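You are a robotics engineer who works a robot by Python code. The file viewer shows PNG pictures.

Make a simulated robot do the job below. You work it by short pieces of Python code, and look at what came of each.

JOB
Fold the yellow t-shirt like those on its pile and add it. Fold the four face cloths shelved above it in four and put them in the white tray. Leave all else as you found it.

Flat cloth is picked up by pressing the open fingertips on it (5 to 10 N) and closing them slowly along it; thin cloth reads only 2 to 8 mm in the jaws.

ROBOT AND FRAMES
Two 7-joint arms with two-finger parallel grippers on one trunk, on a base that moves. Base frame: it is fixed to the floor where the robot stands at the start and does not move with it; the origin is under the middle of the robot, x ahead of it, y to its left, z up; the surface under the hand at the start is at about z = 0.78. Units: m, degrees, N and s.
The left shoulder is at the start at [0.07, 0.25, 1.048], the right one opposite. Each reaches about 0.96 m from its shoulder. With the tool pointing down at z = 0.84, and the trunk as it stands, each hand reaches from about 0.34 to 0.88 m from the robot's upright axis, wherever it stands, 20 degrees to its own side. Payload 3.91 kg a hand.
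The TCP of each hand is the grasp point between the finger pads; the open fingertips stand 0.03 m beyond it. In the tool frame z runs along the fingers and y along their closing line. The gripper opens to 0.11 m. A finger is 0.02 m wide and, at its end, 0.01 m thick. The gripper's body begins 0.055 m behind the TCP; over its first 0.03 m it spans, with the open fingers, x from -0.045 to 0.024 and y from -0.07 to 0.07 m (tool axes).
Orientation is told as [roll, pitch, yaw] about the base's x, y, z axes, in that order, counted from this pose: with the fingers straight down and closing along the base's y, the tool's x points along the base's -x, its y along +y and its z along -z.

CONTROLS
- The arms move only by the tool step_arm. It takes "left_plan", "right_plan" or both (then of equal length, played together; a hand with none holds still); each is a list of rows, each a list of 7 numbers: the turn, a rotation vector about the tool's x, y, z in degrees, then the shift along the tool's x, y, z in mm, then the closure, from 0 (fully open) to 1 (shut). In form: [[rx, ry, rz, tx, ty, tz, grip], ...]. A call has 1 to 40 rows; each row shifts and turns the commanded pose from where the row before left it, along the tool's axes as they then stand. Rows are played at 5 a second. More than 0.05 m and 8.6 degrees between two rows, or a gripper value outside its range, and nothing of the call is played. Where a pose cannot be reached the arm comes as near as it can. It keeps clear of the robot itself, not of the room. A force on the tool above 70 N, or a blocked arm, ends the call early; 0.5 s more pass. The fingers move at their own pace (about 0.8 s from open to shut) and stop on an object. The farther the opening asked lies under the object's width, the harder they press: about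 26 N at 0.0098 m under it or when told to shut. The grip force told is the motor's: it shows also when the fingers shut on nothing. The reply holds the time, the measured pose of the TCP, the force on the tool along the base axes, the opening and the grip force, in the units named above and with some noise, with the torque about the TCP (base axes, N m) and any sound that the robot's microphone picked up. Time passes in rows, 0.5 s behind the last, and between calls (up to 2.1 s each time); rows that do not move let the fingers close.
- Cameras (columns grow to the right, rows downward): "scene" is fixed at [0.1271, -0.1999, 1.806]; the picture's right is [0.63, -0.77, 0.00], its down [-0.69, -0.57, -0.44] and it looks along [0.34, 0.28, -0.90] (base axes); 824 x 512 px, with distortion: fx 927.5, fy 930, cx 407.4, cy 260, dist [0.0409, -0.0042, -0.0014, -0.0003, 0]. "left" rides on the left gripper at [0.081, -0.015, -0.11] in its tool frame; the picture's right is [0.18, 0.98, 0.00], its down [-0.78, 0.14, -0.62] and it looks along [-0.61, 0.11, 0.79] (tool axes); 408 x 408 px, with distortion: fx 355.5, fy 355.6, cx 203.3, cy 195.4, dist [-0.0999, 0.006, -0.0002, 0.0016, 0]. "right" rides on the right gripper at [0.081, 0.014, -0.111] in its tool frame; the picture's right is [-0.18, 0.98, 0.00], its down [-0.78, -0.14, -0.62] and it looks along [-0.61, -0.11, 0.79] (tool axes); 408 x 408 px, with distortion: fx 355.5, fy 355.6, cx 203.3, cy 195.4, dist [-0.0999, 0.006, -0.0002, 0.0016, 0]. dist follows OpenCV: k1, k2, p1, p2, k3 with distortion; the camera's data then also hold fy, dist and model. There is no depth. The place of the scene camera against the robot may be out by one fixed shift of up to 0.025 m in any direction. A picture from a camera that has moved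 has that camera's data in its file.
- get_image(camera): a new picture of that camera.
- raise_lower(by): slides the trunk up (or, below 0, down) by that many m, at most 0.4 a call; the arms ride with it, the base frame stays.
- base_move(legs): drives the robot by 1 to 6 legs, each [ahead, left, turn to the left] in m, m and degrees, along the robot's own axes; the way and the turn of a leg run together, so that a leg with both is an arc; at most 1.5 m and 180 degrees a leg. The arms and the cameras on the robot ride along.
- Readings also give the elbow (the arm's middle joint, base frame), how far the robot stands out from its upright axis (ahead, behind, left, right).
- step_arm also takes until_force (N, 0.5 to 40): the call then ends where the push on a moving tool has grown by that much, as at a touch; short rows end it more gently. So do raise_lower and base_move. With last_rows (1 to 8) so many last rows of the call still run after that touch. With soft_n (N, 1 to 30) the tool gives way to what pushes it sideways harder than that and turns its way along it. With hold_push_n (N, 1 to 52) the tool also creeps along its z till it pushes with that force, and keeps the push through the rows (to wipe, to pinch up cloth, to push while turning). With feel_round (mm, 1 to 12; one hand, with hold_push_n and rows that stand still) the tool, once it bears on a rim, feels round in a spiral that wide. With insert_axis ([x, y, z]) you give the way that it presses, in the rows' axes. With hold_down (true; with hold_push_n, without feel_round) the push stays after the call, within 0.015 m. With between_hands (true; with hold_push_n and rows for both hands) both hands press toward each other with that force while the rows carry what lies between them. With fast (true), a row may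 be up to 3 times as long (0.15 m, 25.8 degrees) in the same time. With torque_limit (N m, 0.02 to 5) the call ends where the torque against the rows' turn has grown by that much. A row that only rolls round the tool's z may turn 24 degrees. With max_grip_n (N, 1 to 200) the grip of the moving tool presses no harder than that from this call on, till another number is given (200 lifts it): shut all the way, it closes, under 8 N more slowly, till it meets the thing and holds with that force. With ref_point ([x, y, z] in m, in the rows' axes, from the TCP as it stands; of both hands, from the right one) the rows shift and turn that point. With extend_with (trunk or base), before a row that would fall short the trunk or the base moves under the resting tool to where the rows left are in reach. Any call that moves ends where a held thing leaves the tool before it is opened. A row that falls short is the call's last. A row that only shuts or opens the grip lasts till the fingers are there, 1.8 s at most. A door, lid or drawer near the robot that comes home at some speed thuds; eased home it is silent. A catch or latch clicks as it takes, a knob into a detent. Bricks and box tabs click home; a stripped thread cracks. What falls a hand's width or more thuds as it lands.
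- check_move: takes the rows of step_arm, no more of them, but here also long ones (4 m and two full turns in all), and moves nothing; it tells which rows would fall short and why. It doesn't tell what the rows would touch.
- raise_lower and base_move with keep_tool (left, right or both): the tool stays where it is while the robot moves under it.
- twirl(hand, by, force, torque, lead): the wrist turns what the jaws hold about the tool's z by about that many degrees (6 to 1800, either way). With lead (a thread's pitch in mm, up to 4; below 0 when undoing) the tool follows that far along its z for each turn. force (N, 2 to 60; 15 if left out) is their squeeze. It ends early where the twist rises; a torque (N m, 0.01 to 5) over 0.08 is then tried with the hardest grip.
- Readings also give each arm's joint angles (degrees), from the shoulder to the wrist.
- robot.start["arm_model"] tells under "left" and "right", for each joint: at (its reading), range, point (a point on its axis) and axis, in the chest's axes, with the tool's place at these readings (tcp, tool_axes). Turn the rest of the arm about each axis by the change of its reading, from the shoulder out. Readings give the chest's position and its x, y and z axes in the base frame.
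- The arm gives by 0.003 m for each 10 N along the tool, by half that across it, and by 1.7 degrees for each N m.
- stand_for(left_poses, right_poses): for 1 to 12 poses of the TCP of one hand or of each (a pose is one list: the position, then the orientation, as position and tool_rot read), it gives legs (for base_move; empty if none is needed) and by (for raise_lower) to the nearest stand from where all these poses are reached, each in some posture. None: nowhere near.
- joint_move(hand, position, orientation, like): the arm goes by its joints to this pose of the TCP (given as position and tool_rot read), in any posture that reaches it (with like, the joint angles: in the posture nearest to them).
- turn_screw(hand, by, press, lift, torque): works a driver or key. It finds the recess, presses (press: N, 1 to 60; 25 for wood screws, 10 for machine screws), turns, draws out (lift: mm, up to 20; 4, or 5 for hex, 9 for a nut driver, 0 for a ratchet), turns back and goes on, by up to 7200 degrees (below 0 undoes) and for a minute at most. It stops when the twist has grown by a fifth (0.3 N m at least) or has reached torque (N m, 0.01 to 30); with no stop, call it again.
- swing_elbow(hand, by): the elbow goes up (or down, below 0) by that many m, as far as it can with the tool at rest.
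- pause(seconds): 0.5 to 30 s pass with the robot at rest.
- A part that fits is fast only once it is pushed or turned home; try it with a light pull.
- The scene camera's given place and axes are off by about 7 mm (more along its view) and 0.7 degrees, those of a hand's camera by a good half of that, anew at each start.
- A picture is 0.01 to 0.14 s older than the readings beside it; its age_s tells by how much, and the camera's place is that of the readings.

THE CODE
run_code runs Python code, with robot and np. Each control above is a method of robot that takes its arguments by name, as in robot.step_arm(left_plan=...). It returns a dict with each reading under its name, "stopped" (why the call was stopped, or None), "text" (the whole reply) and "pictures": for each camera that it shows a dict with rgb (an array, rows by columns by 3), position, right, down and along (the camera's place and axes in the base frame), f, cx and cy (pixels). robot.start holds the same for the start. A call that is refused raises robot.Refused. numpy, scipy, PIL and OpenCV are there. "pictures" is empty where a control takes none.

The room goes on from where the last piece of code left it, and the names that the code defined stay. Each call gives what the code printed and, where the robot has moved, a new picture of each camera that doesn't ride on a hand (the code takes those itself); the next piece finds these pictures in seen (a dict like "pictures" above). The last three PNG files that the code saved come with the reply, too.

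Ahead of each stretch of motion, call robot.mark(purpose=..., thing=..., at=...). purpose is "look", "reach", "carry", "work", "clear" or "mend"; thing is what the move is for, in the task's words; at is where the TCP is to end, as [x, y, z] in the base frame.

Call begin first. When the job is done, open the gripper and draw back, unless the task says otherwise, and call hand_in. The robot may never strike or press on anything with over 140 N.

Request:
begin()

```text
The code runs in /workdir/runs/start0.
clock: 0.0
left_position: [0.4457, 0.2247, 0.927]
left_tool_rot: [-0.4, -0.2, -0.3]
left_contact_force: [0.0, 0.0, 0.0]
left_wrist_torque: [0.0, 0.0, 0.0]
left_gripper_width: 0.11
left_finger_force: 0.0
left_joint angles: [94.6, 55.7, -82.9, 127.3, 98.4, -96.6, 72.0]
left_elbow: [0.311, 0.5689, 1.0699]
right_position: [0.401, -0.1417, 0.9991]
right_tool_rot: [0.0, 0.1, -0.1]
right_contact_force: [0.0, 0.0, 0.0]
right_wrist_torque: [0.0, 0.0, 0.0]
right_gripper_width: 0.11
right_finger_force: 0.1
right_joint angles: [105.9, 42.8, -81.6, 128.3, 111.2, -97.4, 87.8]
right_elbow: [0.3641, -0.507, 1.1359]
trunk travel left (down, up): [-0.483, 0.457]
robot x, y, heading: [-0.0018, -0.0018, -0.1]
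stands out: [0.5, 0.29, 0.64, 0.58]
chest position: [0.0035, 0.0004, 1.0481]
chest axes: [[1.0, 0.0, -0.0034], [0.0, 1.0, -0.0003], [0.0034, 0.0003, 1.0]]
at 0 s; pictures: scene
```

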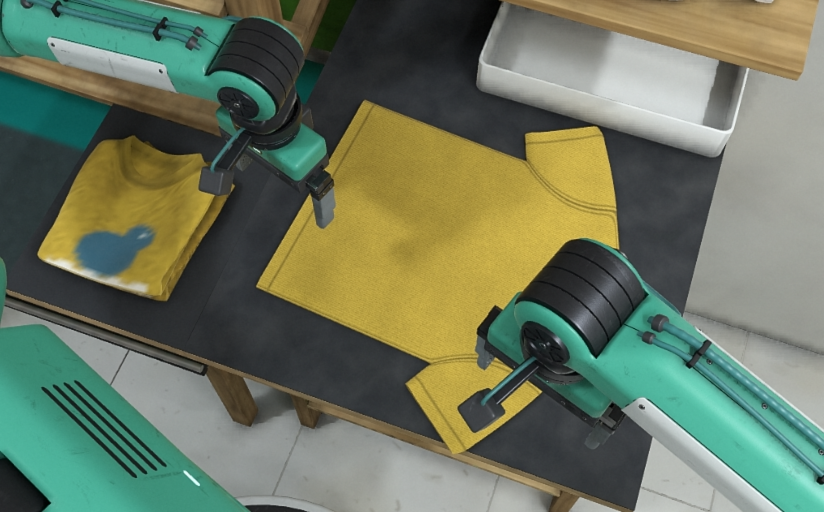

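```python
from PIL import Image
import cv2, json
print(robot.start.keys())
for k,v in robot.start.items():
    if k not in('pictures',): print(k, v)
pics={}
for c in ['scene','left','right']:
    r=robot.get_image(camera=c)
    p=r['pictures'][c]; pics[c]=p
    print(c,{k:v for k,v in p.items() if k!='rgb'})
    im=Image.fromarray(p['rgb'])
    im=im.resize((im.width*2,im.height*2),Image.LANCZOS)
    im.save(f'{c}0.png')
```

```text
dict_keys(['stopped', 'text', 'clock', 'left_position', 'left_tool_rot', 'left_contact_force', 'left_wrist_torque', 'left_gripper_width', 'left_finger_force', 'left_joint angles', 'left_elbow', 'right_position', 'right_tool_rot', 'right_contact_force', 'right_wrist_torque', 'right_gripper_width', 'right_finger_force', 'right_joint angles', 'right_elbow', 'trunk travel left (down, up)', 'robot x, y, heading', 'stands out', 'chest position', 'chest axes', 'pictures', 'arm_model'])
stopped None
text clock: 0.0
left_position: [0.4457, 0.2247, 0.927]
left_tool_rot: [-0.4, -0.2, -0.3]
left_contact_force: [0.0, 0.0, 0.0]
left_wrist_torque: [0.0, 0.0, 0.0]
left_gripper_width: 0.11
left_finger_force: 0.0
left_joint angles: [94.6, 55.7, -82.9, 127.3, 98.4, -96.6, 72.0]
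left_elbow: [0.311, 0.5689, 1.0699]
right_position: [0.401, -0.1417, 0.9991]
right_tool_rot: [0.0, 0.1, -0.1]
right_contact_force: [0.0, 0.0, 0.0]
right_wrist_torque: [0.0, 0.0, 0.0]
right_gripper_width: 0.11
right_finger_force: 0.1
right_joint angles: [105.9, 42.8, -81.6, 128.3, 111.2, -97.4, 87.8]
right_elbow: [0.3641, -0.507, 1.1359]
trunk travel left (down, up): [-0.483, 0.457]
robot x, y, heading: [-0.0018, -0.0018, -0.1]
stands out: [0.5, 0.29, 0.64, 0.58]
chest position: [0.0035, 0.0004, 1.0481]
chest axes: [[1.0, 0.0, -0.0034], [0.0, 1.0, -0.0003], [0.0034, 0.0003, 1.0]]
clock 0.0
left_position [0.4457, 0.2247, 0.927]
left_tool_rot [-0.4, -0.2, -0.3]
left_contact_force [0.0, 0.0, 0.0]
left_wrist_torque [0.0, 0.0, 0.0]
left_gripper_width 0.11
left_finger_force 0.0
left_joint angles [94.6, 55.7, -82.9, 127.3, 98.4, -96.6, 72.0]
left_elbow [0.311, 0.5689, 1.0699]
right_position [0.401, -0.1417, 0.9991]
right_tool_rot [0.0, 0.1, -0.1]
right_contact_force [0.0, 0.0, 0.0]
right_wrist_torque [0.0, 0.0, 0.0]
right_gripper_width 0.11
right_finger_force 0.1
right_joint angles [105.9, 42.8, -81.6, 128.3, 111.2, -97.4, 87.8]
right_elbow [0.3641, -0.507, 1.1359]
trunk travel left (down, up) [-0.483, 0.457]
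robot x, y, heading [-0.0018, -0.0018, -0.1]
stands out [0.5, 0.29, 0.64, 0.58]
chest position [0.0035, 0.0004, 1.0481]
chest axes [[1.0, 0.0, -0.0034], [0.0, 1.0, -0.0003], [0.0034, 0.0003, 1.0]]
arm_model {'left': {'at': [94.62, 55.67, -82.92, 127.3, 98.44, -96.56, 72.02], 'range': [[-66.0, 170.0], [-23.0, 147.0], [-147.0, 147.0], [2.0, 144.0], [-164.0, 164.0], [-115.0, 115.0], [-172.0, 172.0]], 'point': [[0.0664, 0.1741, 0.0006], [0.0664, 0.2497, 0.0006], [0.1339, 0.3488, 0.0064], [0.3073, 0.5688, 0.0235], [0.3617, 0.4632, 0.0412], [0.4374, 0.2253, 0.0723], [0.4379, 0.2249, 0.0173]], 'axis': [[0.0, -1.0, -0.0003], [-0.0839, -0.0003, 0.9965], [-0.5619, -0.8258, -0.0476], [0.1847, -0.0692, -0.9803], [-0.3008, 0.9456, -0.1234], [-0.9526, -0.3041, -0.0083], [-0.0107, 0.0063, 0.9999]], 'slides': [False, False, False, False, False, False, False], 'tcp': [0.4394, 0.2241, -0.1177], 'tool_axes': [[-0.9999, 0.0047, -0.0107], [0.0048, 1.0, -0.0062], [0.0107, -0.0063, -0.9999]]}, 'right': {'at': [105.95, 42.77, -81.63, 128.3, 111.17, -97.42, 87.85], 'range': [[-66.0, 170.0], [-23.0, 147.0], [-147.0, 147.0], [2.0, 144.0], [-164.0, 164.0], [-115.0, 115.0], [-172.0, 172.0]], 'point': [[0.0664, -0.1747, 0.0005], [0.0664, -0.2503, 0.0005], [0.151, -0.3318, 0.0249], [0.3606, -0.5075, 0.0886], [0.3836, -0.3918, 0.1112], [0.3931, -0.1426, 0.144], [0.3933, -0.1425, 0.089]], 'axis': [[0.0, -1.0, -0.0003], [0.278, 0.0003, -0.9606], [0.7051, -0.6792, 0.2039], [-0.3701, -0.1072, 0.9228], [0.0377, 0.9908, 0.1302], [0.9992, -0.0387, 0.005], [0.005, 0.0009, -1.0]], 'slides': [False, False, False, False, False, False, False], 'tcp': [0.394, -0.1424, -0.046], 'tool_axes': [[-1.0, 0.0011, -0.005], [0.0011, 1.0, 0.0009], [0.005, 0.0009, -1.0]]}}
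scene {'position': array([ 0.1271, -0.1999,  1.806 ]), 'right': array([ 0.6326, -0.7745,  0.    ]), 'down': array([-0.6944, -0.5672, -0.4428]), 'along': array([ 0.343 ,  0.2801, -0.8966]), 'f': 927.5, 'cx': 407.4, 'cy': 260.0, 'fy': 930.0, 'dist': array([ 0.0409, -0.0042, -0.0014, -0.0003,  0.    ]), 'model': 'radial', 'age_s': 0.048}
left {'position': array([0.3637, 0.2108, 1.038 ]), 'right': array([-0.1723,  0.985 , -0.0066]), 'down': array([0.774 , 0.1395, 0.6177]), 'along': array([ 0.6093,  0.1013, -0.7865]), 'f': 355.5, 'cx': 203.3, 'cy': 195.4, 'fy': 355.6, 'dist': array([-0.0999,  0.006 , -0.0002,  0.0016,  0.    ]), 'model': 'radial', 'age_s': 0.027}
right {'position': array([ 0.3201, -0.1279,  1.1098]), 'right': array([1.808e-01, 9.835e-01, 9.000e-04]), 'down': array([ 0.7762, -0.1433,  0.614 ]), 'along': array([ 0.604 , -0.1102, -0.7893]), 'f': 355.5, 'cx': 203.3, 'cy': 195.4, 'fy': 355.6, 'dist': array([-0.0999,  0.006 , -0.0002,  0.0016,  0.    ]), 'model': 'radial', 'age_s': 0.021}
at 0 s; pictures: scene0.png, left0.png, right0.png
```

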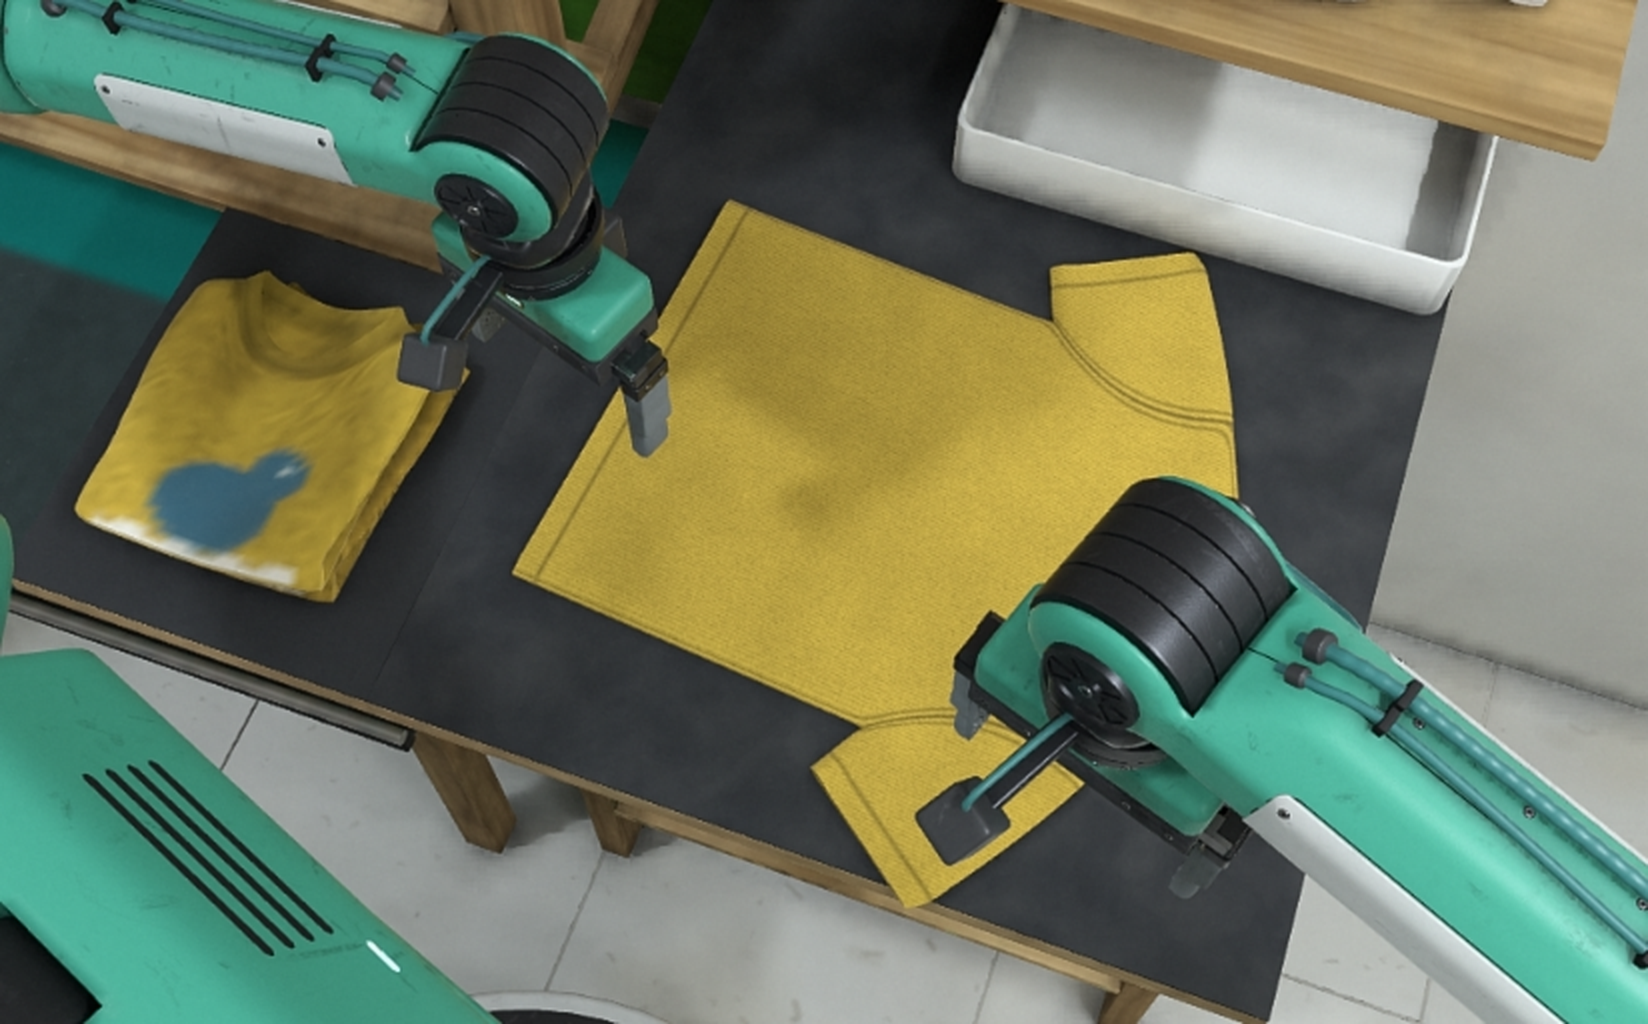

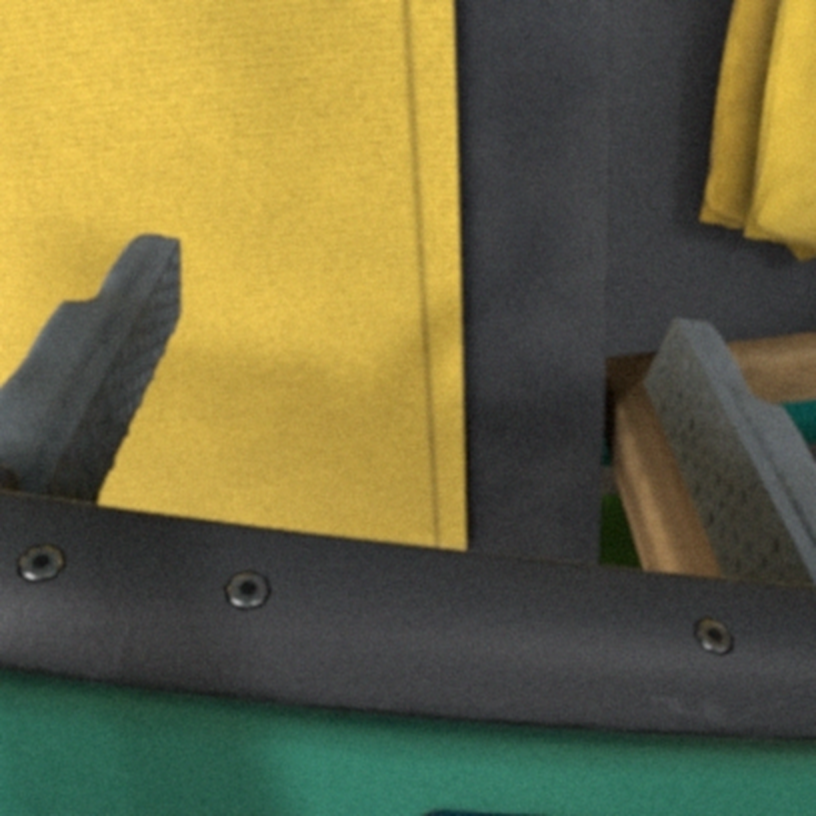

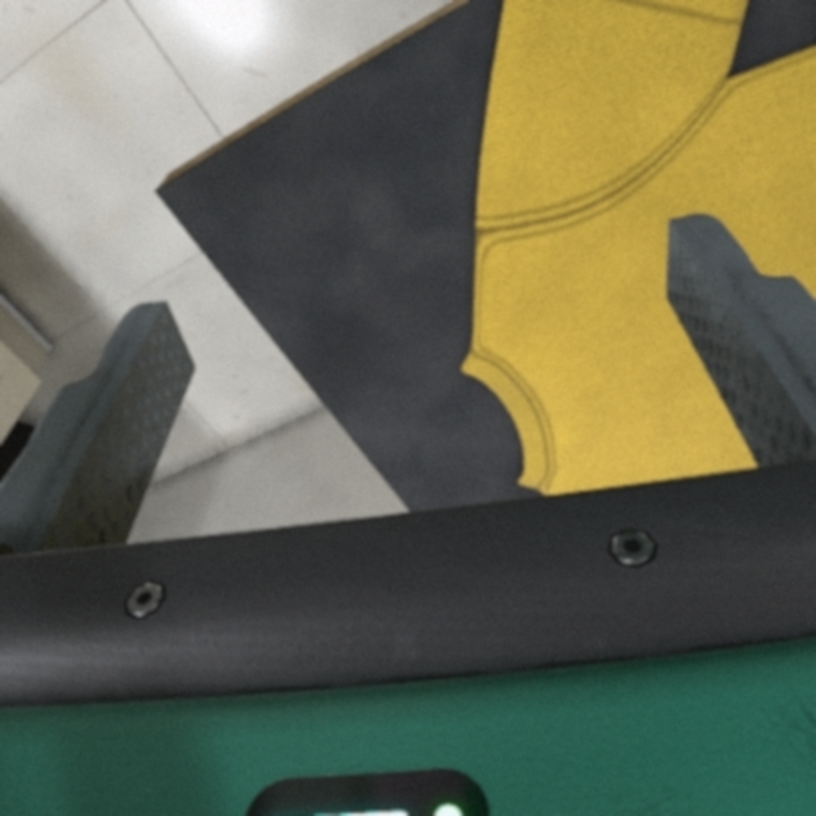

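```python
from scipy.spatial.transform import Rotation as Rot
def K(p): return np.array([[p['f'],0,p['cx']],[0,p.get('fy',p['f']),p['cy']],[0,0,1.]])
def Rc(p): return np.array([p['right'],p['down'],p['along']],float)
def ray(p,u,v):
    x=cv2.undistortPoints(np.array([[[u,v]]],float),K(p),np.array(p['dist'],float))[0,0]
    d=Rc(p).T@np.array([x[0],x[1],1.]); return np.array(p['position'],float),d/np.linalg.norm(d)
def bp(p,u,v,z=0.78):
    o,d=ray(p,u,v); return o+d*(z-o[2])/d[2]
def proj(p,P):
    P=np.atleast_2d(np.array(P,float)); c=(P-np.array(p['position']))@Rc(p).T
    x=c[:,0]/c[:,2]; y=c[:,1]/c[:,2]; k1,k2,p1,p2,k3=p['dist']; r2=x*x+y*y
    rad=1+k1*r2+k2*r2*r2+k3*r2**3
    xd=x*rad+2*p1*x*y+p2*(r2+2*x*x); yd=y*rad+p1*(r2+2*y*y)+2*p2*x*y
    uv=np.stack([p['f']*xd+p['cx'],p.get('fy',p['f'])*yd+p['cy']],1)
    uv[(c[:,2]<=0)|(r2>1.5)]=-1e4
    return uv
def tri(obs):
    A=np.zeros((3,3));b=np.zeros(3)
    for p,u,v in obs:
        o,d=ray(p,u,v);M=np.eye(3)-np.outer(d,d);A+=M;b+=M@o
    X=np.linalg.solve(A,b)
    return X,[float(np.linalg.norm(np.cross(X-ray(p,u,v)[0],ray(p,u,v)[1]))) for p,u,v in obs]
def ortho(p,fn,z=0.78,xr=(0.1,1.0),yr=(-0.5,0.7),s=1200,grid=0.1,marks=()):
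    H=int((xr[1]-xr[0])*s);W=int((yr[1]-yr[0])*s)
    X,Y=np.meshgrid(xr[1]-np.arange(H)/s,yr[1]-np.arange(W)/s,indexing='ij')
    uv=proj(p,np.stack([X.ravel(),Y.ravel(),np.full(X.size,z)],1)).astype(np.float32)
    im=cv2.remap(p['rgb'],uv[:,0].reshape(H,W),uv[:,1].reshape(H,W),cv2.INTER_CUBIC)
    im=np.ascontiguousarray(im); raw=im.copy()
    if grid:
        ov=im.copy()
        for x in np.arange(np.ceil(xr[0]/grid)*grid,xr[1]+1e-6,grid):
            r=int(round((xr[1]-x)*s));cv2.line(ov,(0,r),(W,r),(0,255,255),1);cv2.putText(im,f'{x:.2f}',(2,r-3),0,0.5,(255,80,80),1);cv2.putText(ov,f'{x:.2f}',(2,r-3),0,0.5,(255,80,80),1)
        for y in np.arange(np.ceil(yr[0]/grid)*grid,yr[1]+1e-6,grid):
            c=int(round((yr[1]-y)*s));cv2.line(ov,(c,0),(c,H),(0,255,255),1);cv2.putText(im,f'{y:.2f}',(c+2,14),0,0.5,(255,80,80),1);cv2.putText(ov,f'{y:.2f}',(c+2,14),0,0.5,(255,80,80),1)
        im=cv2.addWeighted(ov,0.3,im,0.7,0)
    for m in marks:
        cv2.circle(im,(int(round((yr[1]-m[1])*s)),int(round((xr[1]-m[0])*s))),4,(255,0,0),1)
    if fn: Image.fromarray(im).save(fn)
    return raw
def save(p,fn,s=2,box=None):
    im=Image.fromarray(p['rgb'])
    if box: im=im.crop(box)
    im.resize((int(im.width*s),int(im.height*s)),Image.LANCZOS).save(fn)
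S0=pics['scene']
_=ortho(S0,'o.png')
save(S0,'pile.png',5,(20,110,260,320))
for n,(u,v) in dict(hemfar=(731,200),hemnear=(513,573),pitfar=(1052,320),slvfar1=(1051,267),slvfar2=(1198,252),shfar=(1233,420),pitnear=(861,726),slvn1=(812,768),slvn2=(908,907)).items():
    print(n,bp(S0,u/2-.25,v/2-.25).round(3))
R0=pics['right']
for n,(u,v) in dict(pitnear=(729,77),shnear=(475,230),neckn=(461,370),neckf=(519,484),corner=(157,190)).items():
    print(n,bp(R0,u/2-.25,v/2-.25).round(3))
print(tri([(S0,861/2-.25,726/2-.25),(R0,729/2-.25,77/2-.25)]))
```

```text
hemfar [0.669 0.316 0.78 ]
hemnear [0.376 0.24  0.78 ]
pitfar [0.729 0.093 0.78 ]
slvfar1 [0.762 0.118 0.78 ]
slvfar2 [0.833 0.049 0.78 ]
shfar [ 0.741 -0.039  0.78 ]
pitnear [0.433 0.015 0.78 ]
slvn1 [0.395 0.021 0.78 ]
slvn2 [ 0.366 -0.072  0.78 ]
pitnear [0.422 0.001 0.78 ]
shnear [ 0.478 -0.122  0.78 ]
neckn [ 0.563 -0.141  0.78 ]
neckf [ 0.662 -0.116  0.78 ]
corner [ 0.427 -0.272  0.78 ]
(array([0.45109579, 0.03158922, 0.70261414]), [0.004735585984388516, 0.0047355859843884055])
at 0 s; pictures: o.png, pile.png
```

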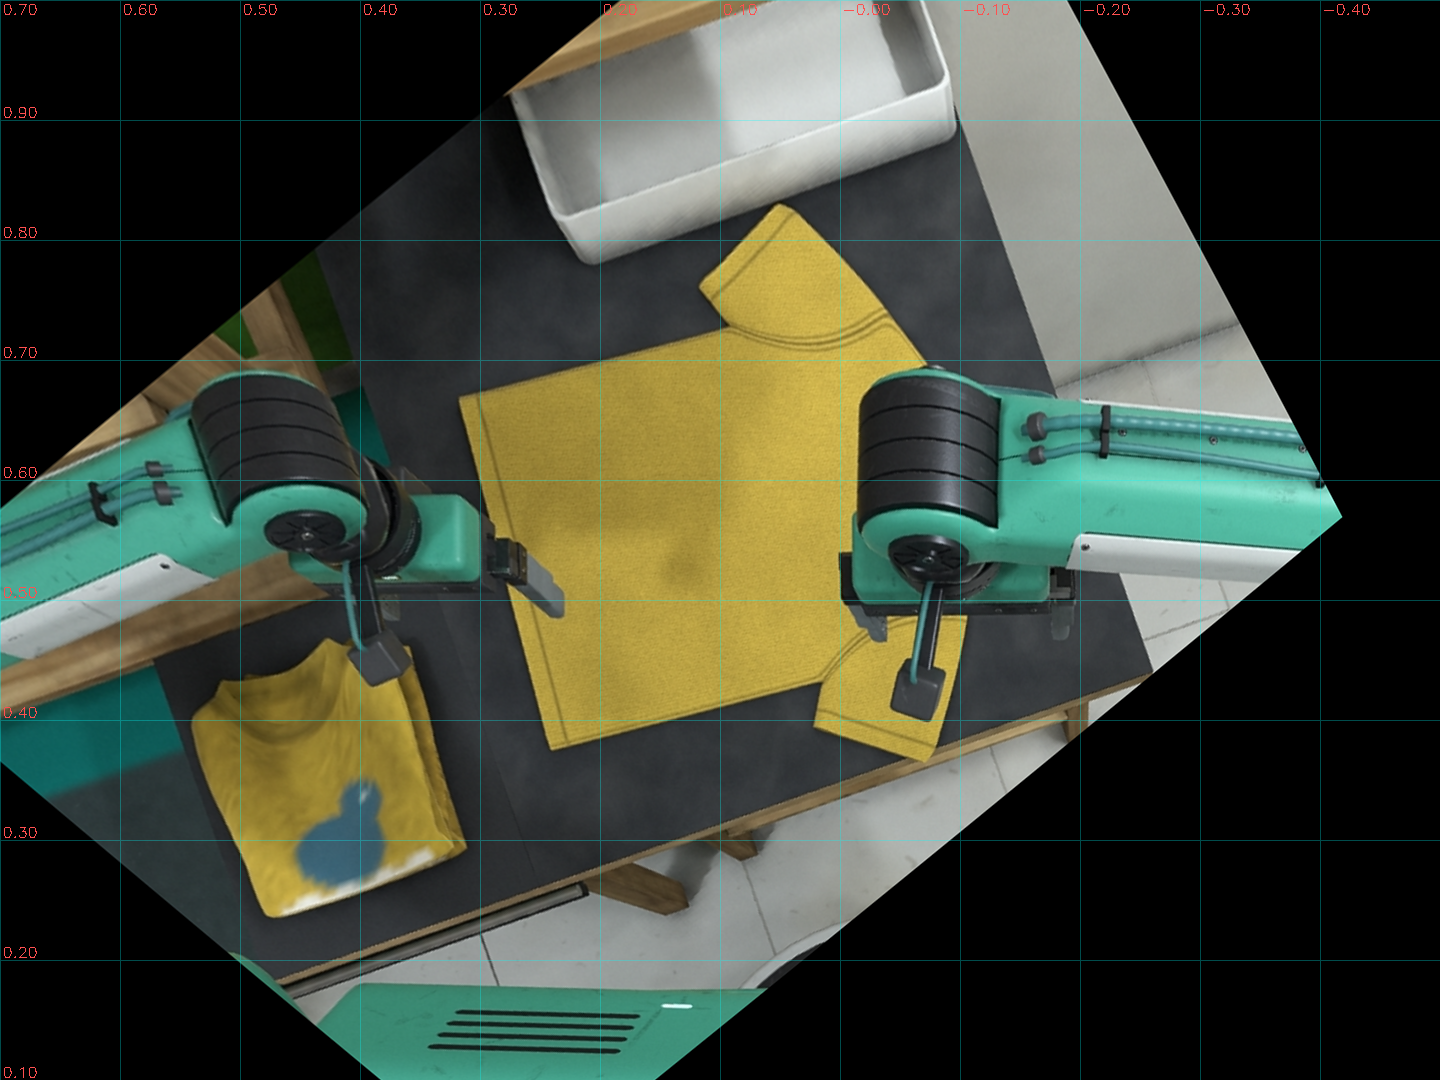

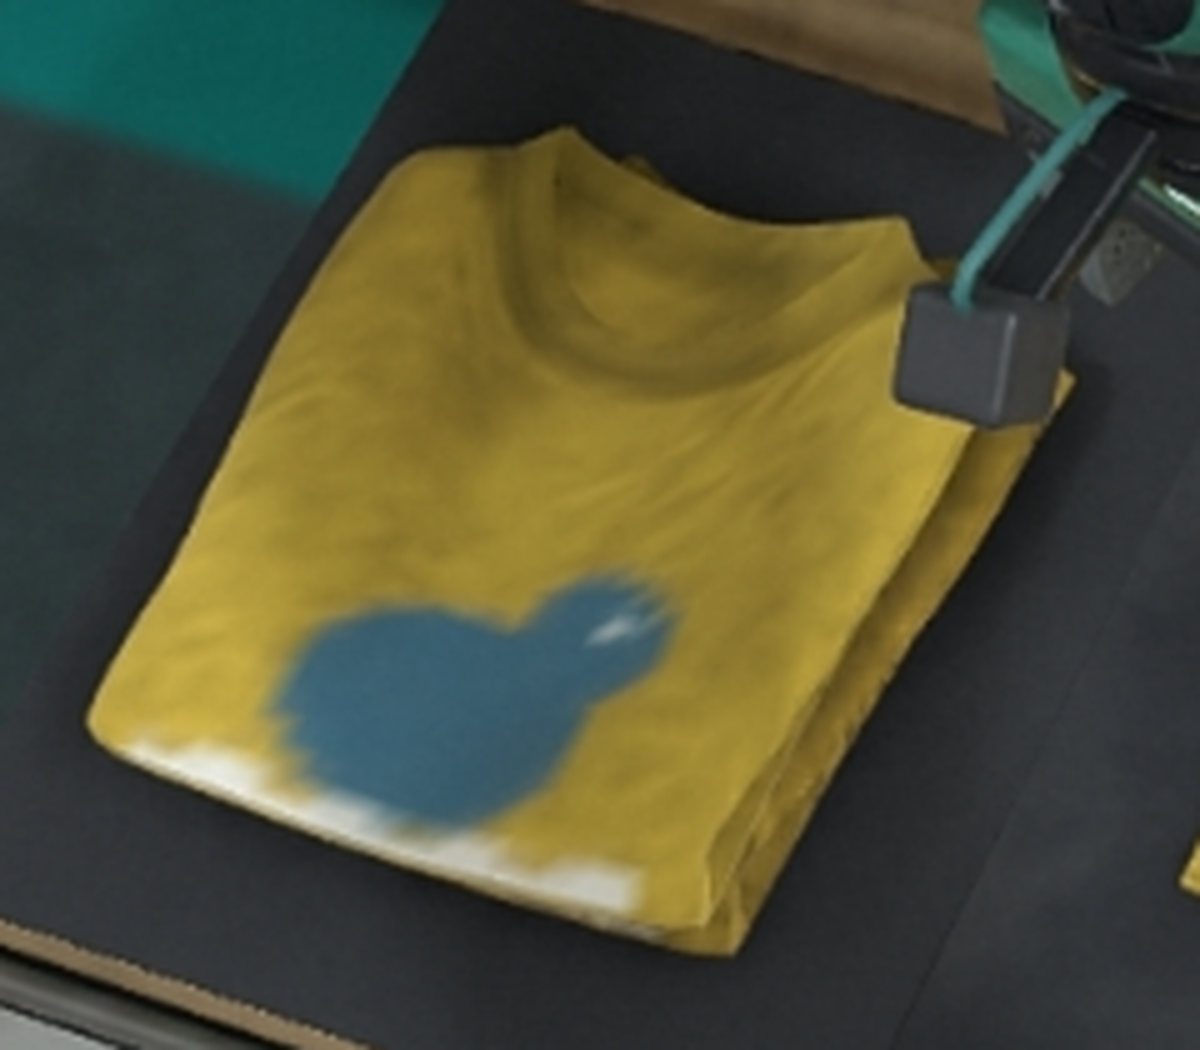

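```python
R0m=np.diag([-1.,1,-1])
def RM(rpy): return Rot.from_euler('xyz',rpy,degrees=True).as_matrix()@R0m
def RPY(R): return Rot.from_matrix(R@R0m).as_euler('xyz',degrees=True)
st=dict(robot.start)
def pose(h,s=None):
    s=s or st
    return np.array(s[h+'_position'],float),RM(s[h+'_tool_rot'])
def tipcorners(h,s=None):
    s=s or st
    P,R=pose(h,s);w=s[h+'_gripper_width']/2
    return np.array([P+R@np.array([x,sg*(w+t),0.03]) for sg in(1,-1) for x in(-.01,.01) for t in (0,.01)])
def overlay(p,pts,fn,box=None,s=4):
    im=Image.fromarray(p['rgb']); box=box or (0,0,im.width,im.height)
    im=np.array(im.crop(box).resize((int((box[2]-box[0])*s),int((box[3]-box[1])*s)),Image.LANCZOS))
    for u,v in proj(p,pts):
        cv2.circle(im,(int(round((u+.5-box[0])*s)),int(round((v+.5-box[1])*s))),3,(255,0,0),-1)
    Image.fromarray(im).save(fn)
pts=np.vstack([tipcorners('left'),tipcorners('right')])
overlay(S0,pts,'a.png',(200,120,400,260),7)
overlay(S0,pts,'b.png',(450,320,650,470),7)
overlay(pics['right'],tipcorners('right'),'c.png',None,3)
for z in (0.79,0.81,0.83):
    c=[bp(S0,20+u/5-.5,110+v/5-.5,z) for u,v in [(88,720),(705,922),(400,160),(565,128),(905,218),(975,430)]]
    print(z,np.round(c,3)[:,:2].tolist(),np.linalg.norm(c[0]-c[1]))
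L0=pics['left']
for u,v in [(699,221),(745,238),(802,260),(467,548),(456,0),(605,358),(600,560)]: print((u,v),bp(L0,u/2-.25,v/2-.25).round(3))
```

```text
0.79 [[0.237, 0.472], [0.294, 0.318], [0.396, 0.534], [0.429, 0.509], [0.466, 0.421], [0.432, 0.363]] 0.16451980819563353
0.81 [[0.235, 0.459], [0.291, 0.307], [0.39, 0.52], [0.423, 0.495], [0.459, 0.409], [0.426, 0.352]] 0.16128122929414462
0.83 [[0.233, 0.446], [0.287, 0.297], [0.385, 0.506], [0.417, 0.481], [0.452, 0.397], [0.42, 0.341]] 0.15804265039265591
(699, 221) [0.459 0.343 0.78 ]
(745, 238) [0.462 0.364 0.78 ]
(802, 260) [0.467 0.393 0.78 ]
(467, 548) [0.668 0.296 0.78 ]
(456, 0) [0.399 0.232 0.78 ]
(605, 358) [0.529 0.328 0.78 ]
(600, 560) [0.665 0.374 0.78 ]
at 0 s; pictures: a.png, b.png, c.png
```

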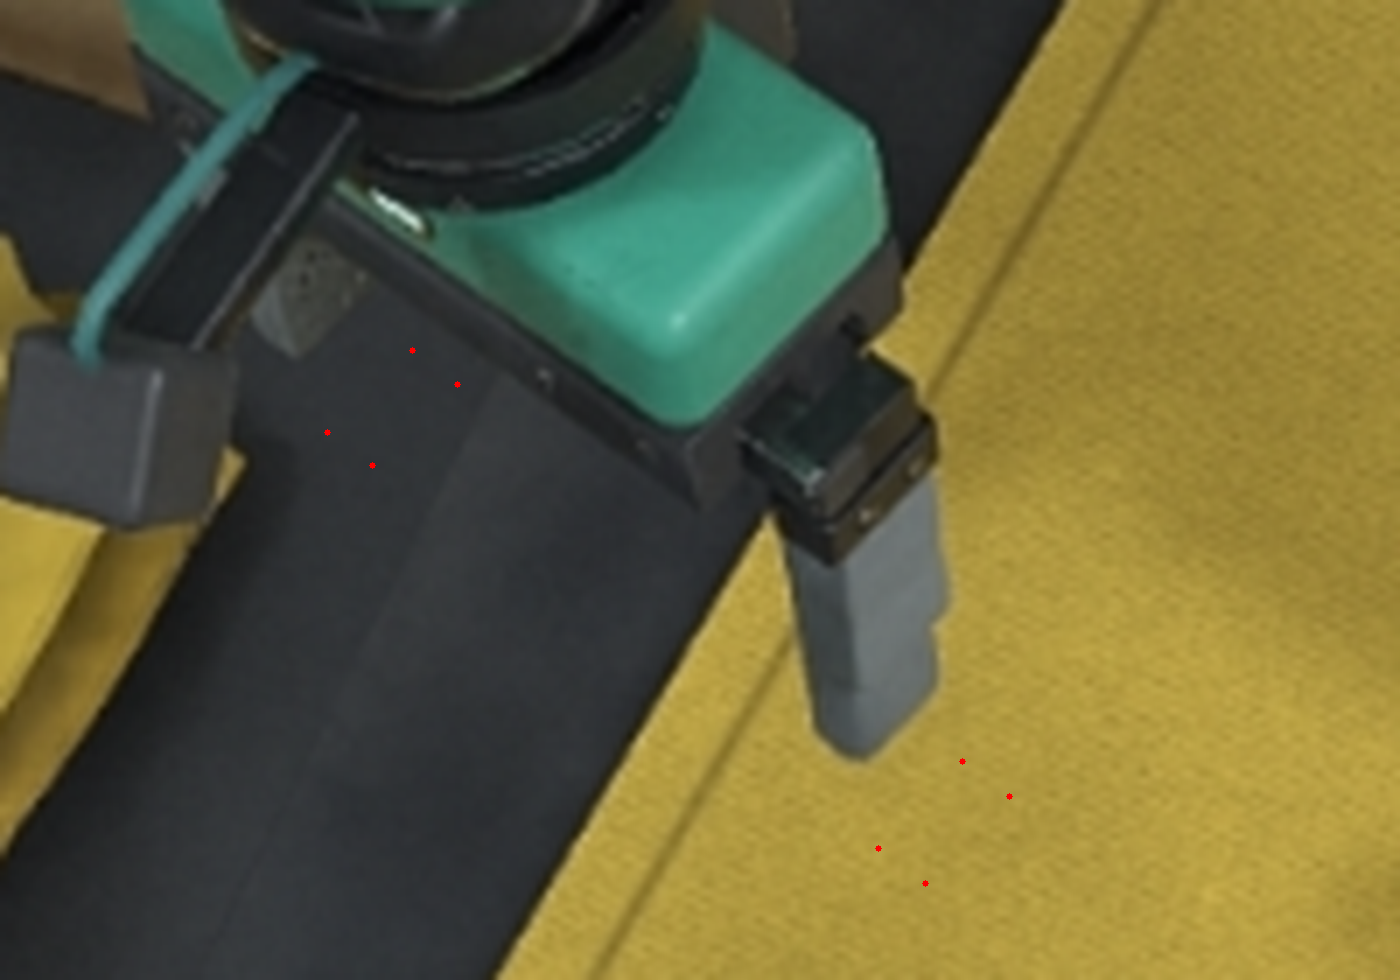

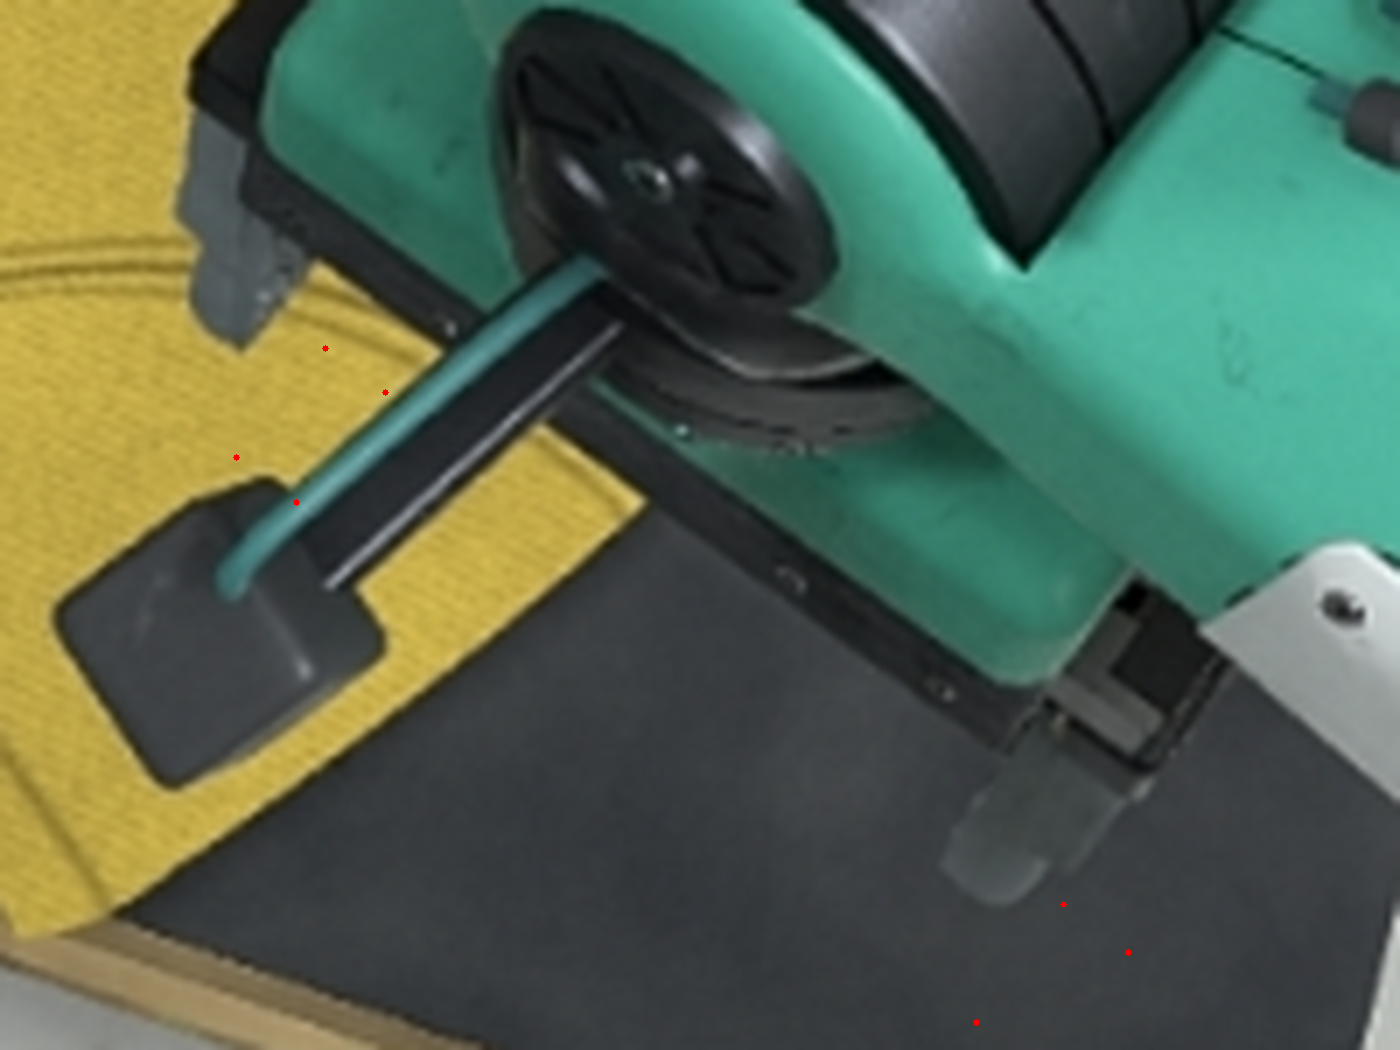

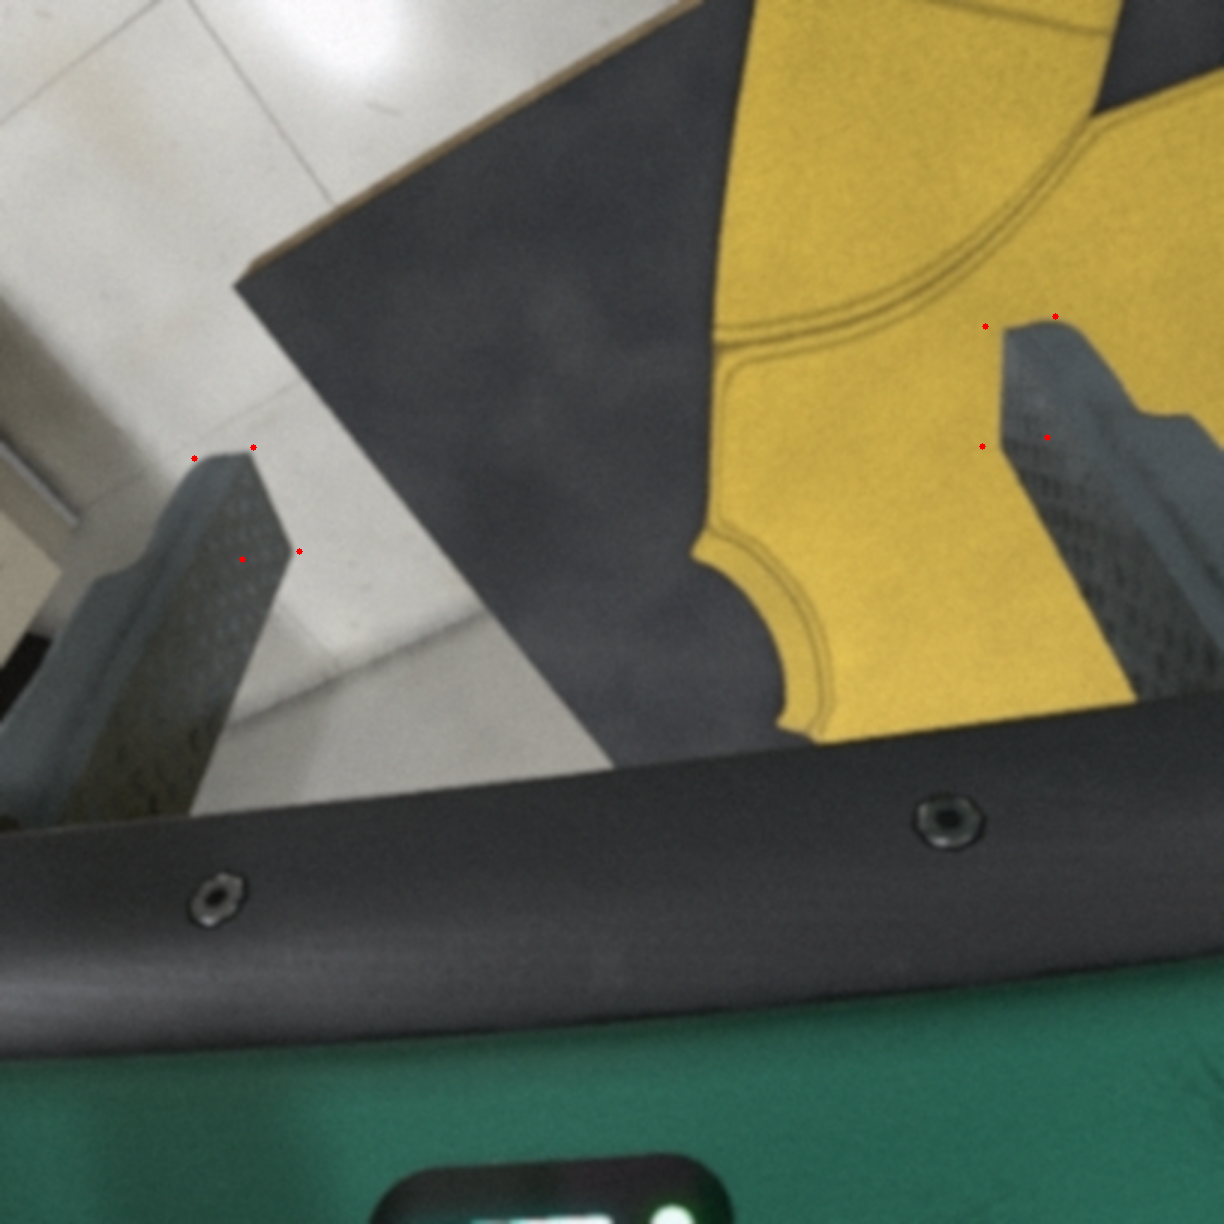

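```python
from scipy.optimize import least_squares
from scipy.spatial.transform import Slerp
from scipy.interpolate import CubicSpline, PchipInterpolator
CAL=[]  # (3D point, uv) in first stand
tl=tipcorners('left');tr=tipcorners('right')
def px(box,s,u,v): return (box[0]+u/s-.5,box[1]+v/s-.5)
def tp(h,x,y,z=0.03,s=None):
    P,R=pose(h,s);return P+R@np.array([x,y,z])
CAL+=[(tp('left',.009,.056),px((200,120),7,296,356)),(tp('left',.009,-.063),px((200,120),7,858,760)),
      (tp('right',.009,.056),px((450,320),7,241,351)),(tp('right',.009,-.063),px((450,320),7,995,905))]
CAL+=[(bp(R0,729/2-.25,77/2-.25),(861/2-.25,726/2-.25))]
def corr(p,x):
    q=dict(p);Rr=Rc(p);dR=Rot.from_rotvec(x[3:6]).as_matrix()
    q['position']=np.array(p['position'])+Rr.T@x[:3]
    Rn=dR@Rr;q['right'],q['down'],q['along']=Rn;return q
def fitcam():
    def res(x):
        q=corr(S0,x)
        r=[(proj(q,P)[0]-np.array(uv))/2.5 for P,uv in CAL]
        return np.concatenate(r+[x[:3]/0.014,x[3:]/np.radians(.6)])
    s=least_squares(res,np.zeros(6));print(s.x.round(4),(s.fun[:-6]*2.5).round(1));return s.x
XC=fitcam()
SC=corr(S0,XC)
F={n:bp(SC,u/2-.25,v/2-.25) for n,(u,v) in dict(hemfar=(731,200),hemnear=(513,573),pitfar=(1052,320),slvfar1=(1051,267),slvfar2=(1198,252),shfar=(1233,420),pitnear=(861,726),slvn1=(812,768),slvn2=(908,907)).items()}
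O=(F['hemfar']+F['hemnear'])/2;A=F['hemfar']-F['hemnear'];A/=np.linalg.norm(A);B=np.array([A[1],-A[0],0]);Z=np.array([0,0,1.])
print(O,np.degrees(np.arctan2(A[1],A[0])))
for n,v in F.items(): print(n,v.round(3),round((v-O)@A,3),round((v-O)@B,3))
# ---------- motion helpers (paths are planned for the point between the fingertips)
TIP=0.03
def G(w): return float(np.clip(1-w/0.11,0,1))
grip={'left':0.,'right':0.}
def upd(r):
    for k,v in r.items():
        if k not in('pictures','text'): st[k]=v
    return r
def tip(h):
    P,R=pose(h);return P+R[:,2]*TIP,R
def show(r=None):
    print('t',st['clock'],'stopped:',st.get('stopped'))
    for h in('left','right'):
        print(' ',h,'tip',tip(h)[0].round(4),'rot',st[h+'_tool_rot'],'F',st[h+'_contact_force'],'w',st[h+'_gripper_width'],'gf',st[h+'_finger_force'],'q',st[h+'_joint angles'],'el',st[h+'_elbow'])
    if r is not None:
        known=set(robot.start.keys())
        for l in r['text'].split('\n'):
            if l.split(':')[0] not in known: print('  *',l)
def torows(h,seq,start=None):
    P,R=start or pose(h);rows=[]
    for T,Rn,g in seq:
        Pn=np.array(T,float)-Rn[:,2]*TIP
        rows.append([*np.degrees(Rot.from_matrix(R.T@Rn).as_rotvec()).tolist(),*((R.T@(Pn-P))*1000).tolist(),float(np.clip(g,0,1))]);P,R=Pn,Rn
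    return rows
def ease(n,k=0.25):
    t=(np.arange(n)+.5)/n;v=np.minimum(1,np.minimum(t,1-t)/k*0.85+0.15) if k else np.ones(n)
    return np.cumsum(v)/v.sum()
def path(h,wps,n=None,v=0.035,w=7.,start=None,k=0.25):
    """wps: list of (tip,R,grip); smooth curve from the present pose through them"""
    T0,Rs=tip(h) if start is None else start[:2]
    pts=[np.array(T0,float)];Rl=[Rs];gl=[grip[h] if start is None else start[2]]
    for T,R,g in wps:
        pts.append(np.array(T,float));Rl.append(Rl[-1] if R is None else R);gl.append(gl[-1] if g is None else g)
    d=[max(np.linalg.norm(pts[i+1]-pts[i])/v,np.degrees(Rot.from_matrix(Rl[i].T@Rl[i+1]).magnitude())/w,1e-3) for i in range(len(pts)-1)]
    s=np.r_[0,np.cumsum(d)];tot=s[-1];s/=tot
    if n is None: n=max(2,int(np.ceil(tot*1.28)))
    u=np.clip(ease(n,k),0,1)
    Pp=PchipInterpolator(s,np.array(pts))(u) if len(pts)>2 else pts[0]+np.outer(u,pts[1]-pts[0])
    Rr=Slerp(s,Rot.from_matrix(np.array(Rl)))(u).as_matrix()
    return list(zip(Pp,Rr,np.interp(u,s,gl)))
def play(L=None,R=None,start={},quiet=False,**kw):
    a={}
    if L is not None: a['left_plan']=torows('left',L,start.get('left'))
    if R is not None: a['right_plan']=torows('right',R,start.get('right'))
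    r=upd(robot.step_arm(**a,**kw))
    if L is not None: grip['left']=L[-1][2]
    if R is not None: grip['right']=R[-1][2]
    if not quiet: show(r)
    return r
def both(Lw,Rw,**kw):
    n=max(len(path('left',Lw,**kw)),len(path('right',Rw,**kw)))
    return path('left',Lw,n=n,**kw),path('right',Rw,n=n,**kw)
def check(L=None,R=None):
    a={}
    if L is not None: a['left_plan']=torows('left',L)
    if R is not None: a['right_plan']=torows('right',R)
    print(robot.check_move(**a)['text'])
def W(a,b,z): return np.array([*(O+a*A+b*B)[:2],z])
def snap(c,fn=None,s=2):
    p=robot.get_image(camera=c)['pictures'][c]
    if c=='scene': raw=p;p=corr(p,XC);p['raw']=raw
    p['st']=dict(st)
    if fn: save(p,fn,s)
    return p
ang=np.degrees(np.arctan2(A[1],A[0]))
RL=RM([0,0,ang-90]);RR=RM([0,0,ang+90])
L,R=both([(W(-0.13,0.02,0.83),RL,G(0.03))],[(W(-0.2,0.297,0.83),RR,G(0.03))])
print(len(L));check(L,R)
```

```text
[ 0.0056  0.0155  0.0051  0.0026 -0.0027 -0.0107] [ 1.5 -0.3  0.5  0.2  0.8  0.9 -0.4  0.8 -2.3 -1.5]
[0.51373721 0.25664762 0.78      ] 13.800039764251197
hemfar [0.659 0.292 0.78 ] 0.149 -0.0
hemnear [0.369 0.221 0.78 ] -0.149 -0.0
pitfar [0.716 0.071 0.78 ] 0.152 0.228
slvfar1 [0.748 0.095 0.78 ] 0.189 0.213
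slvfar2 [0.817 0.027 0.78 ] 0.24 0.295
shfar [ 0.726 -0.059  0.78 ] 0.131 0.358
pitnear [ 0.422 -0.002  0.78 ] -0.15 0.229
slvn1 [0.385 0.004 0.78 ] -0.185 0.214
slvn2 [ 0.356 -0.087  0.78 ] -0.235 0.296
19
every row is in reach
at 0 s; pictures: scene
```

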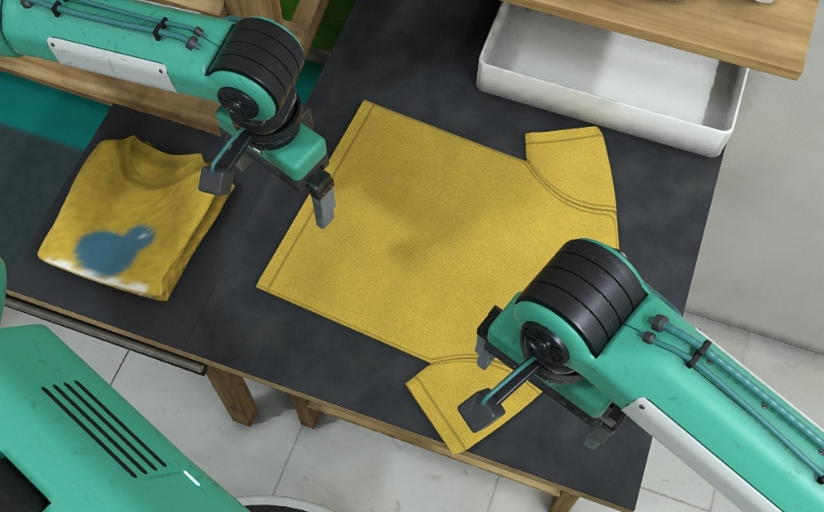

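```python
robot.mark(purpose='reach',thing='yellow t-shirt: near hem corner and near sleeve',at=W(-0.13,0.02,0.81).tolist())
L,R=both([(W(-0.128,0.02,0.815),RL,G(0.03))],[(W(-0.198,0.293,0.815),RR,G(0.03))])
r=play(L,R)
pl=snap('left');pr=snap('right');ps=snap('scene')
def pair(pl,pr,fn='h.png',s=2):
    im=np.hstack([pl['rgb'],pr['rgb']]);Image.fromarray(im).resize((int(816*s),int(408*s)),Image.LANCZOS).save(fn)
pair(pl,pr);save(ps,'s.png')
print(ps['raw']['position'])
```

```text
t 5.0 stopped: None
  left tip [0.3935 0.2064 0.8157] rot [-0.2, -0.2, -75.9] F [0.0, 0.0, 0.3] w 0.0301 gf 0.0 q [85.6, 55.5, -87.3, 136.5, 87.6, -91.0, 4.9] el [0.3123, 0.5691, 1.031]
  right tip [ 0.3902 -0.0758  0.8155] rot [0.2, 0.0, 103.6] F [-0.1, 0.1, 0.4] w 0.0301 gf 0.1 q [87.3, 32.1, -89.3, 130.1, 87.8, -90.9, -5.6] el [0.4191, -0.4449, 1.0321]
  * left joints allow a turn about the tool's z of: [170.0, -160.0]
  * right joints allow a turn about the tool's z of: [180.0, -160.0]
[ 0.1271 -0.1999  1.806 ]
at 5 s; pictures: scene, h.png, s.png
```

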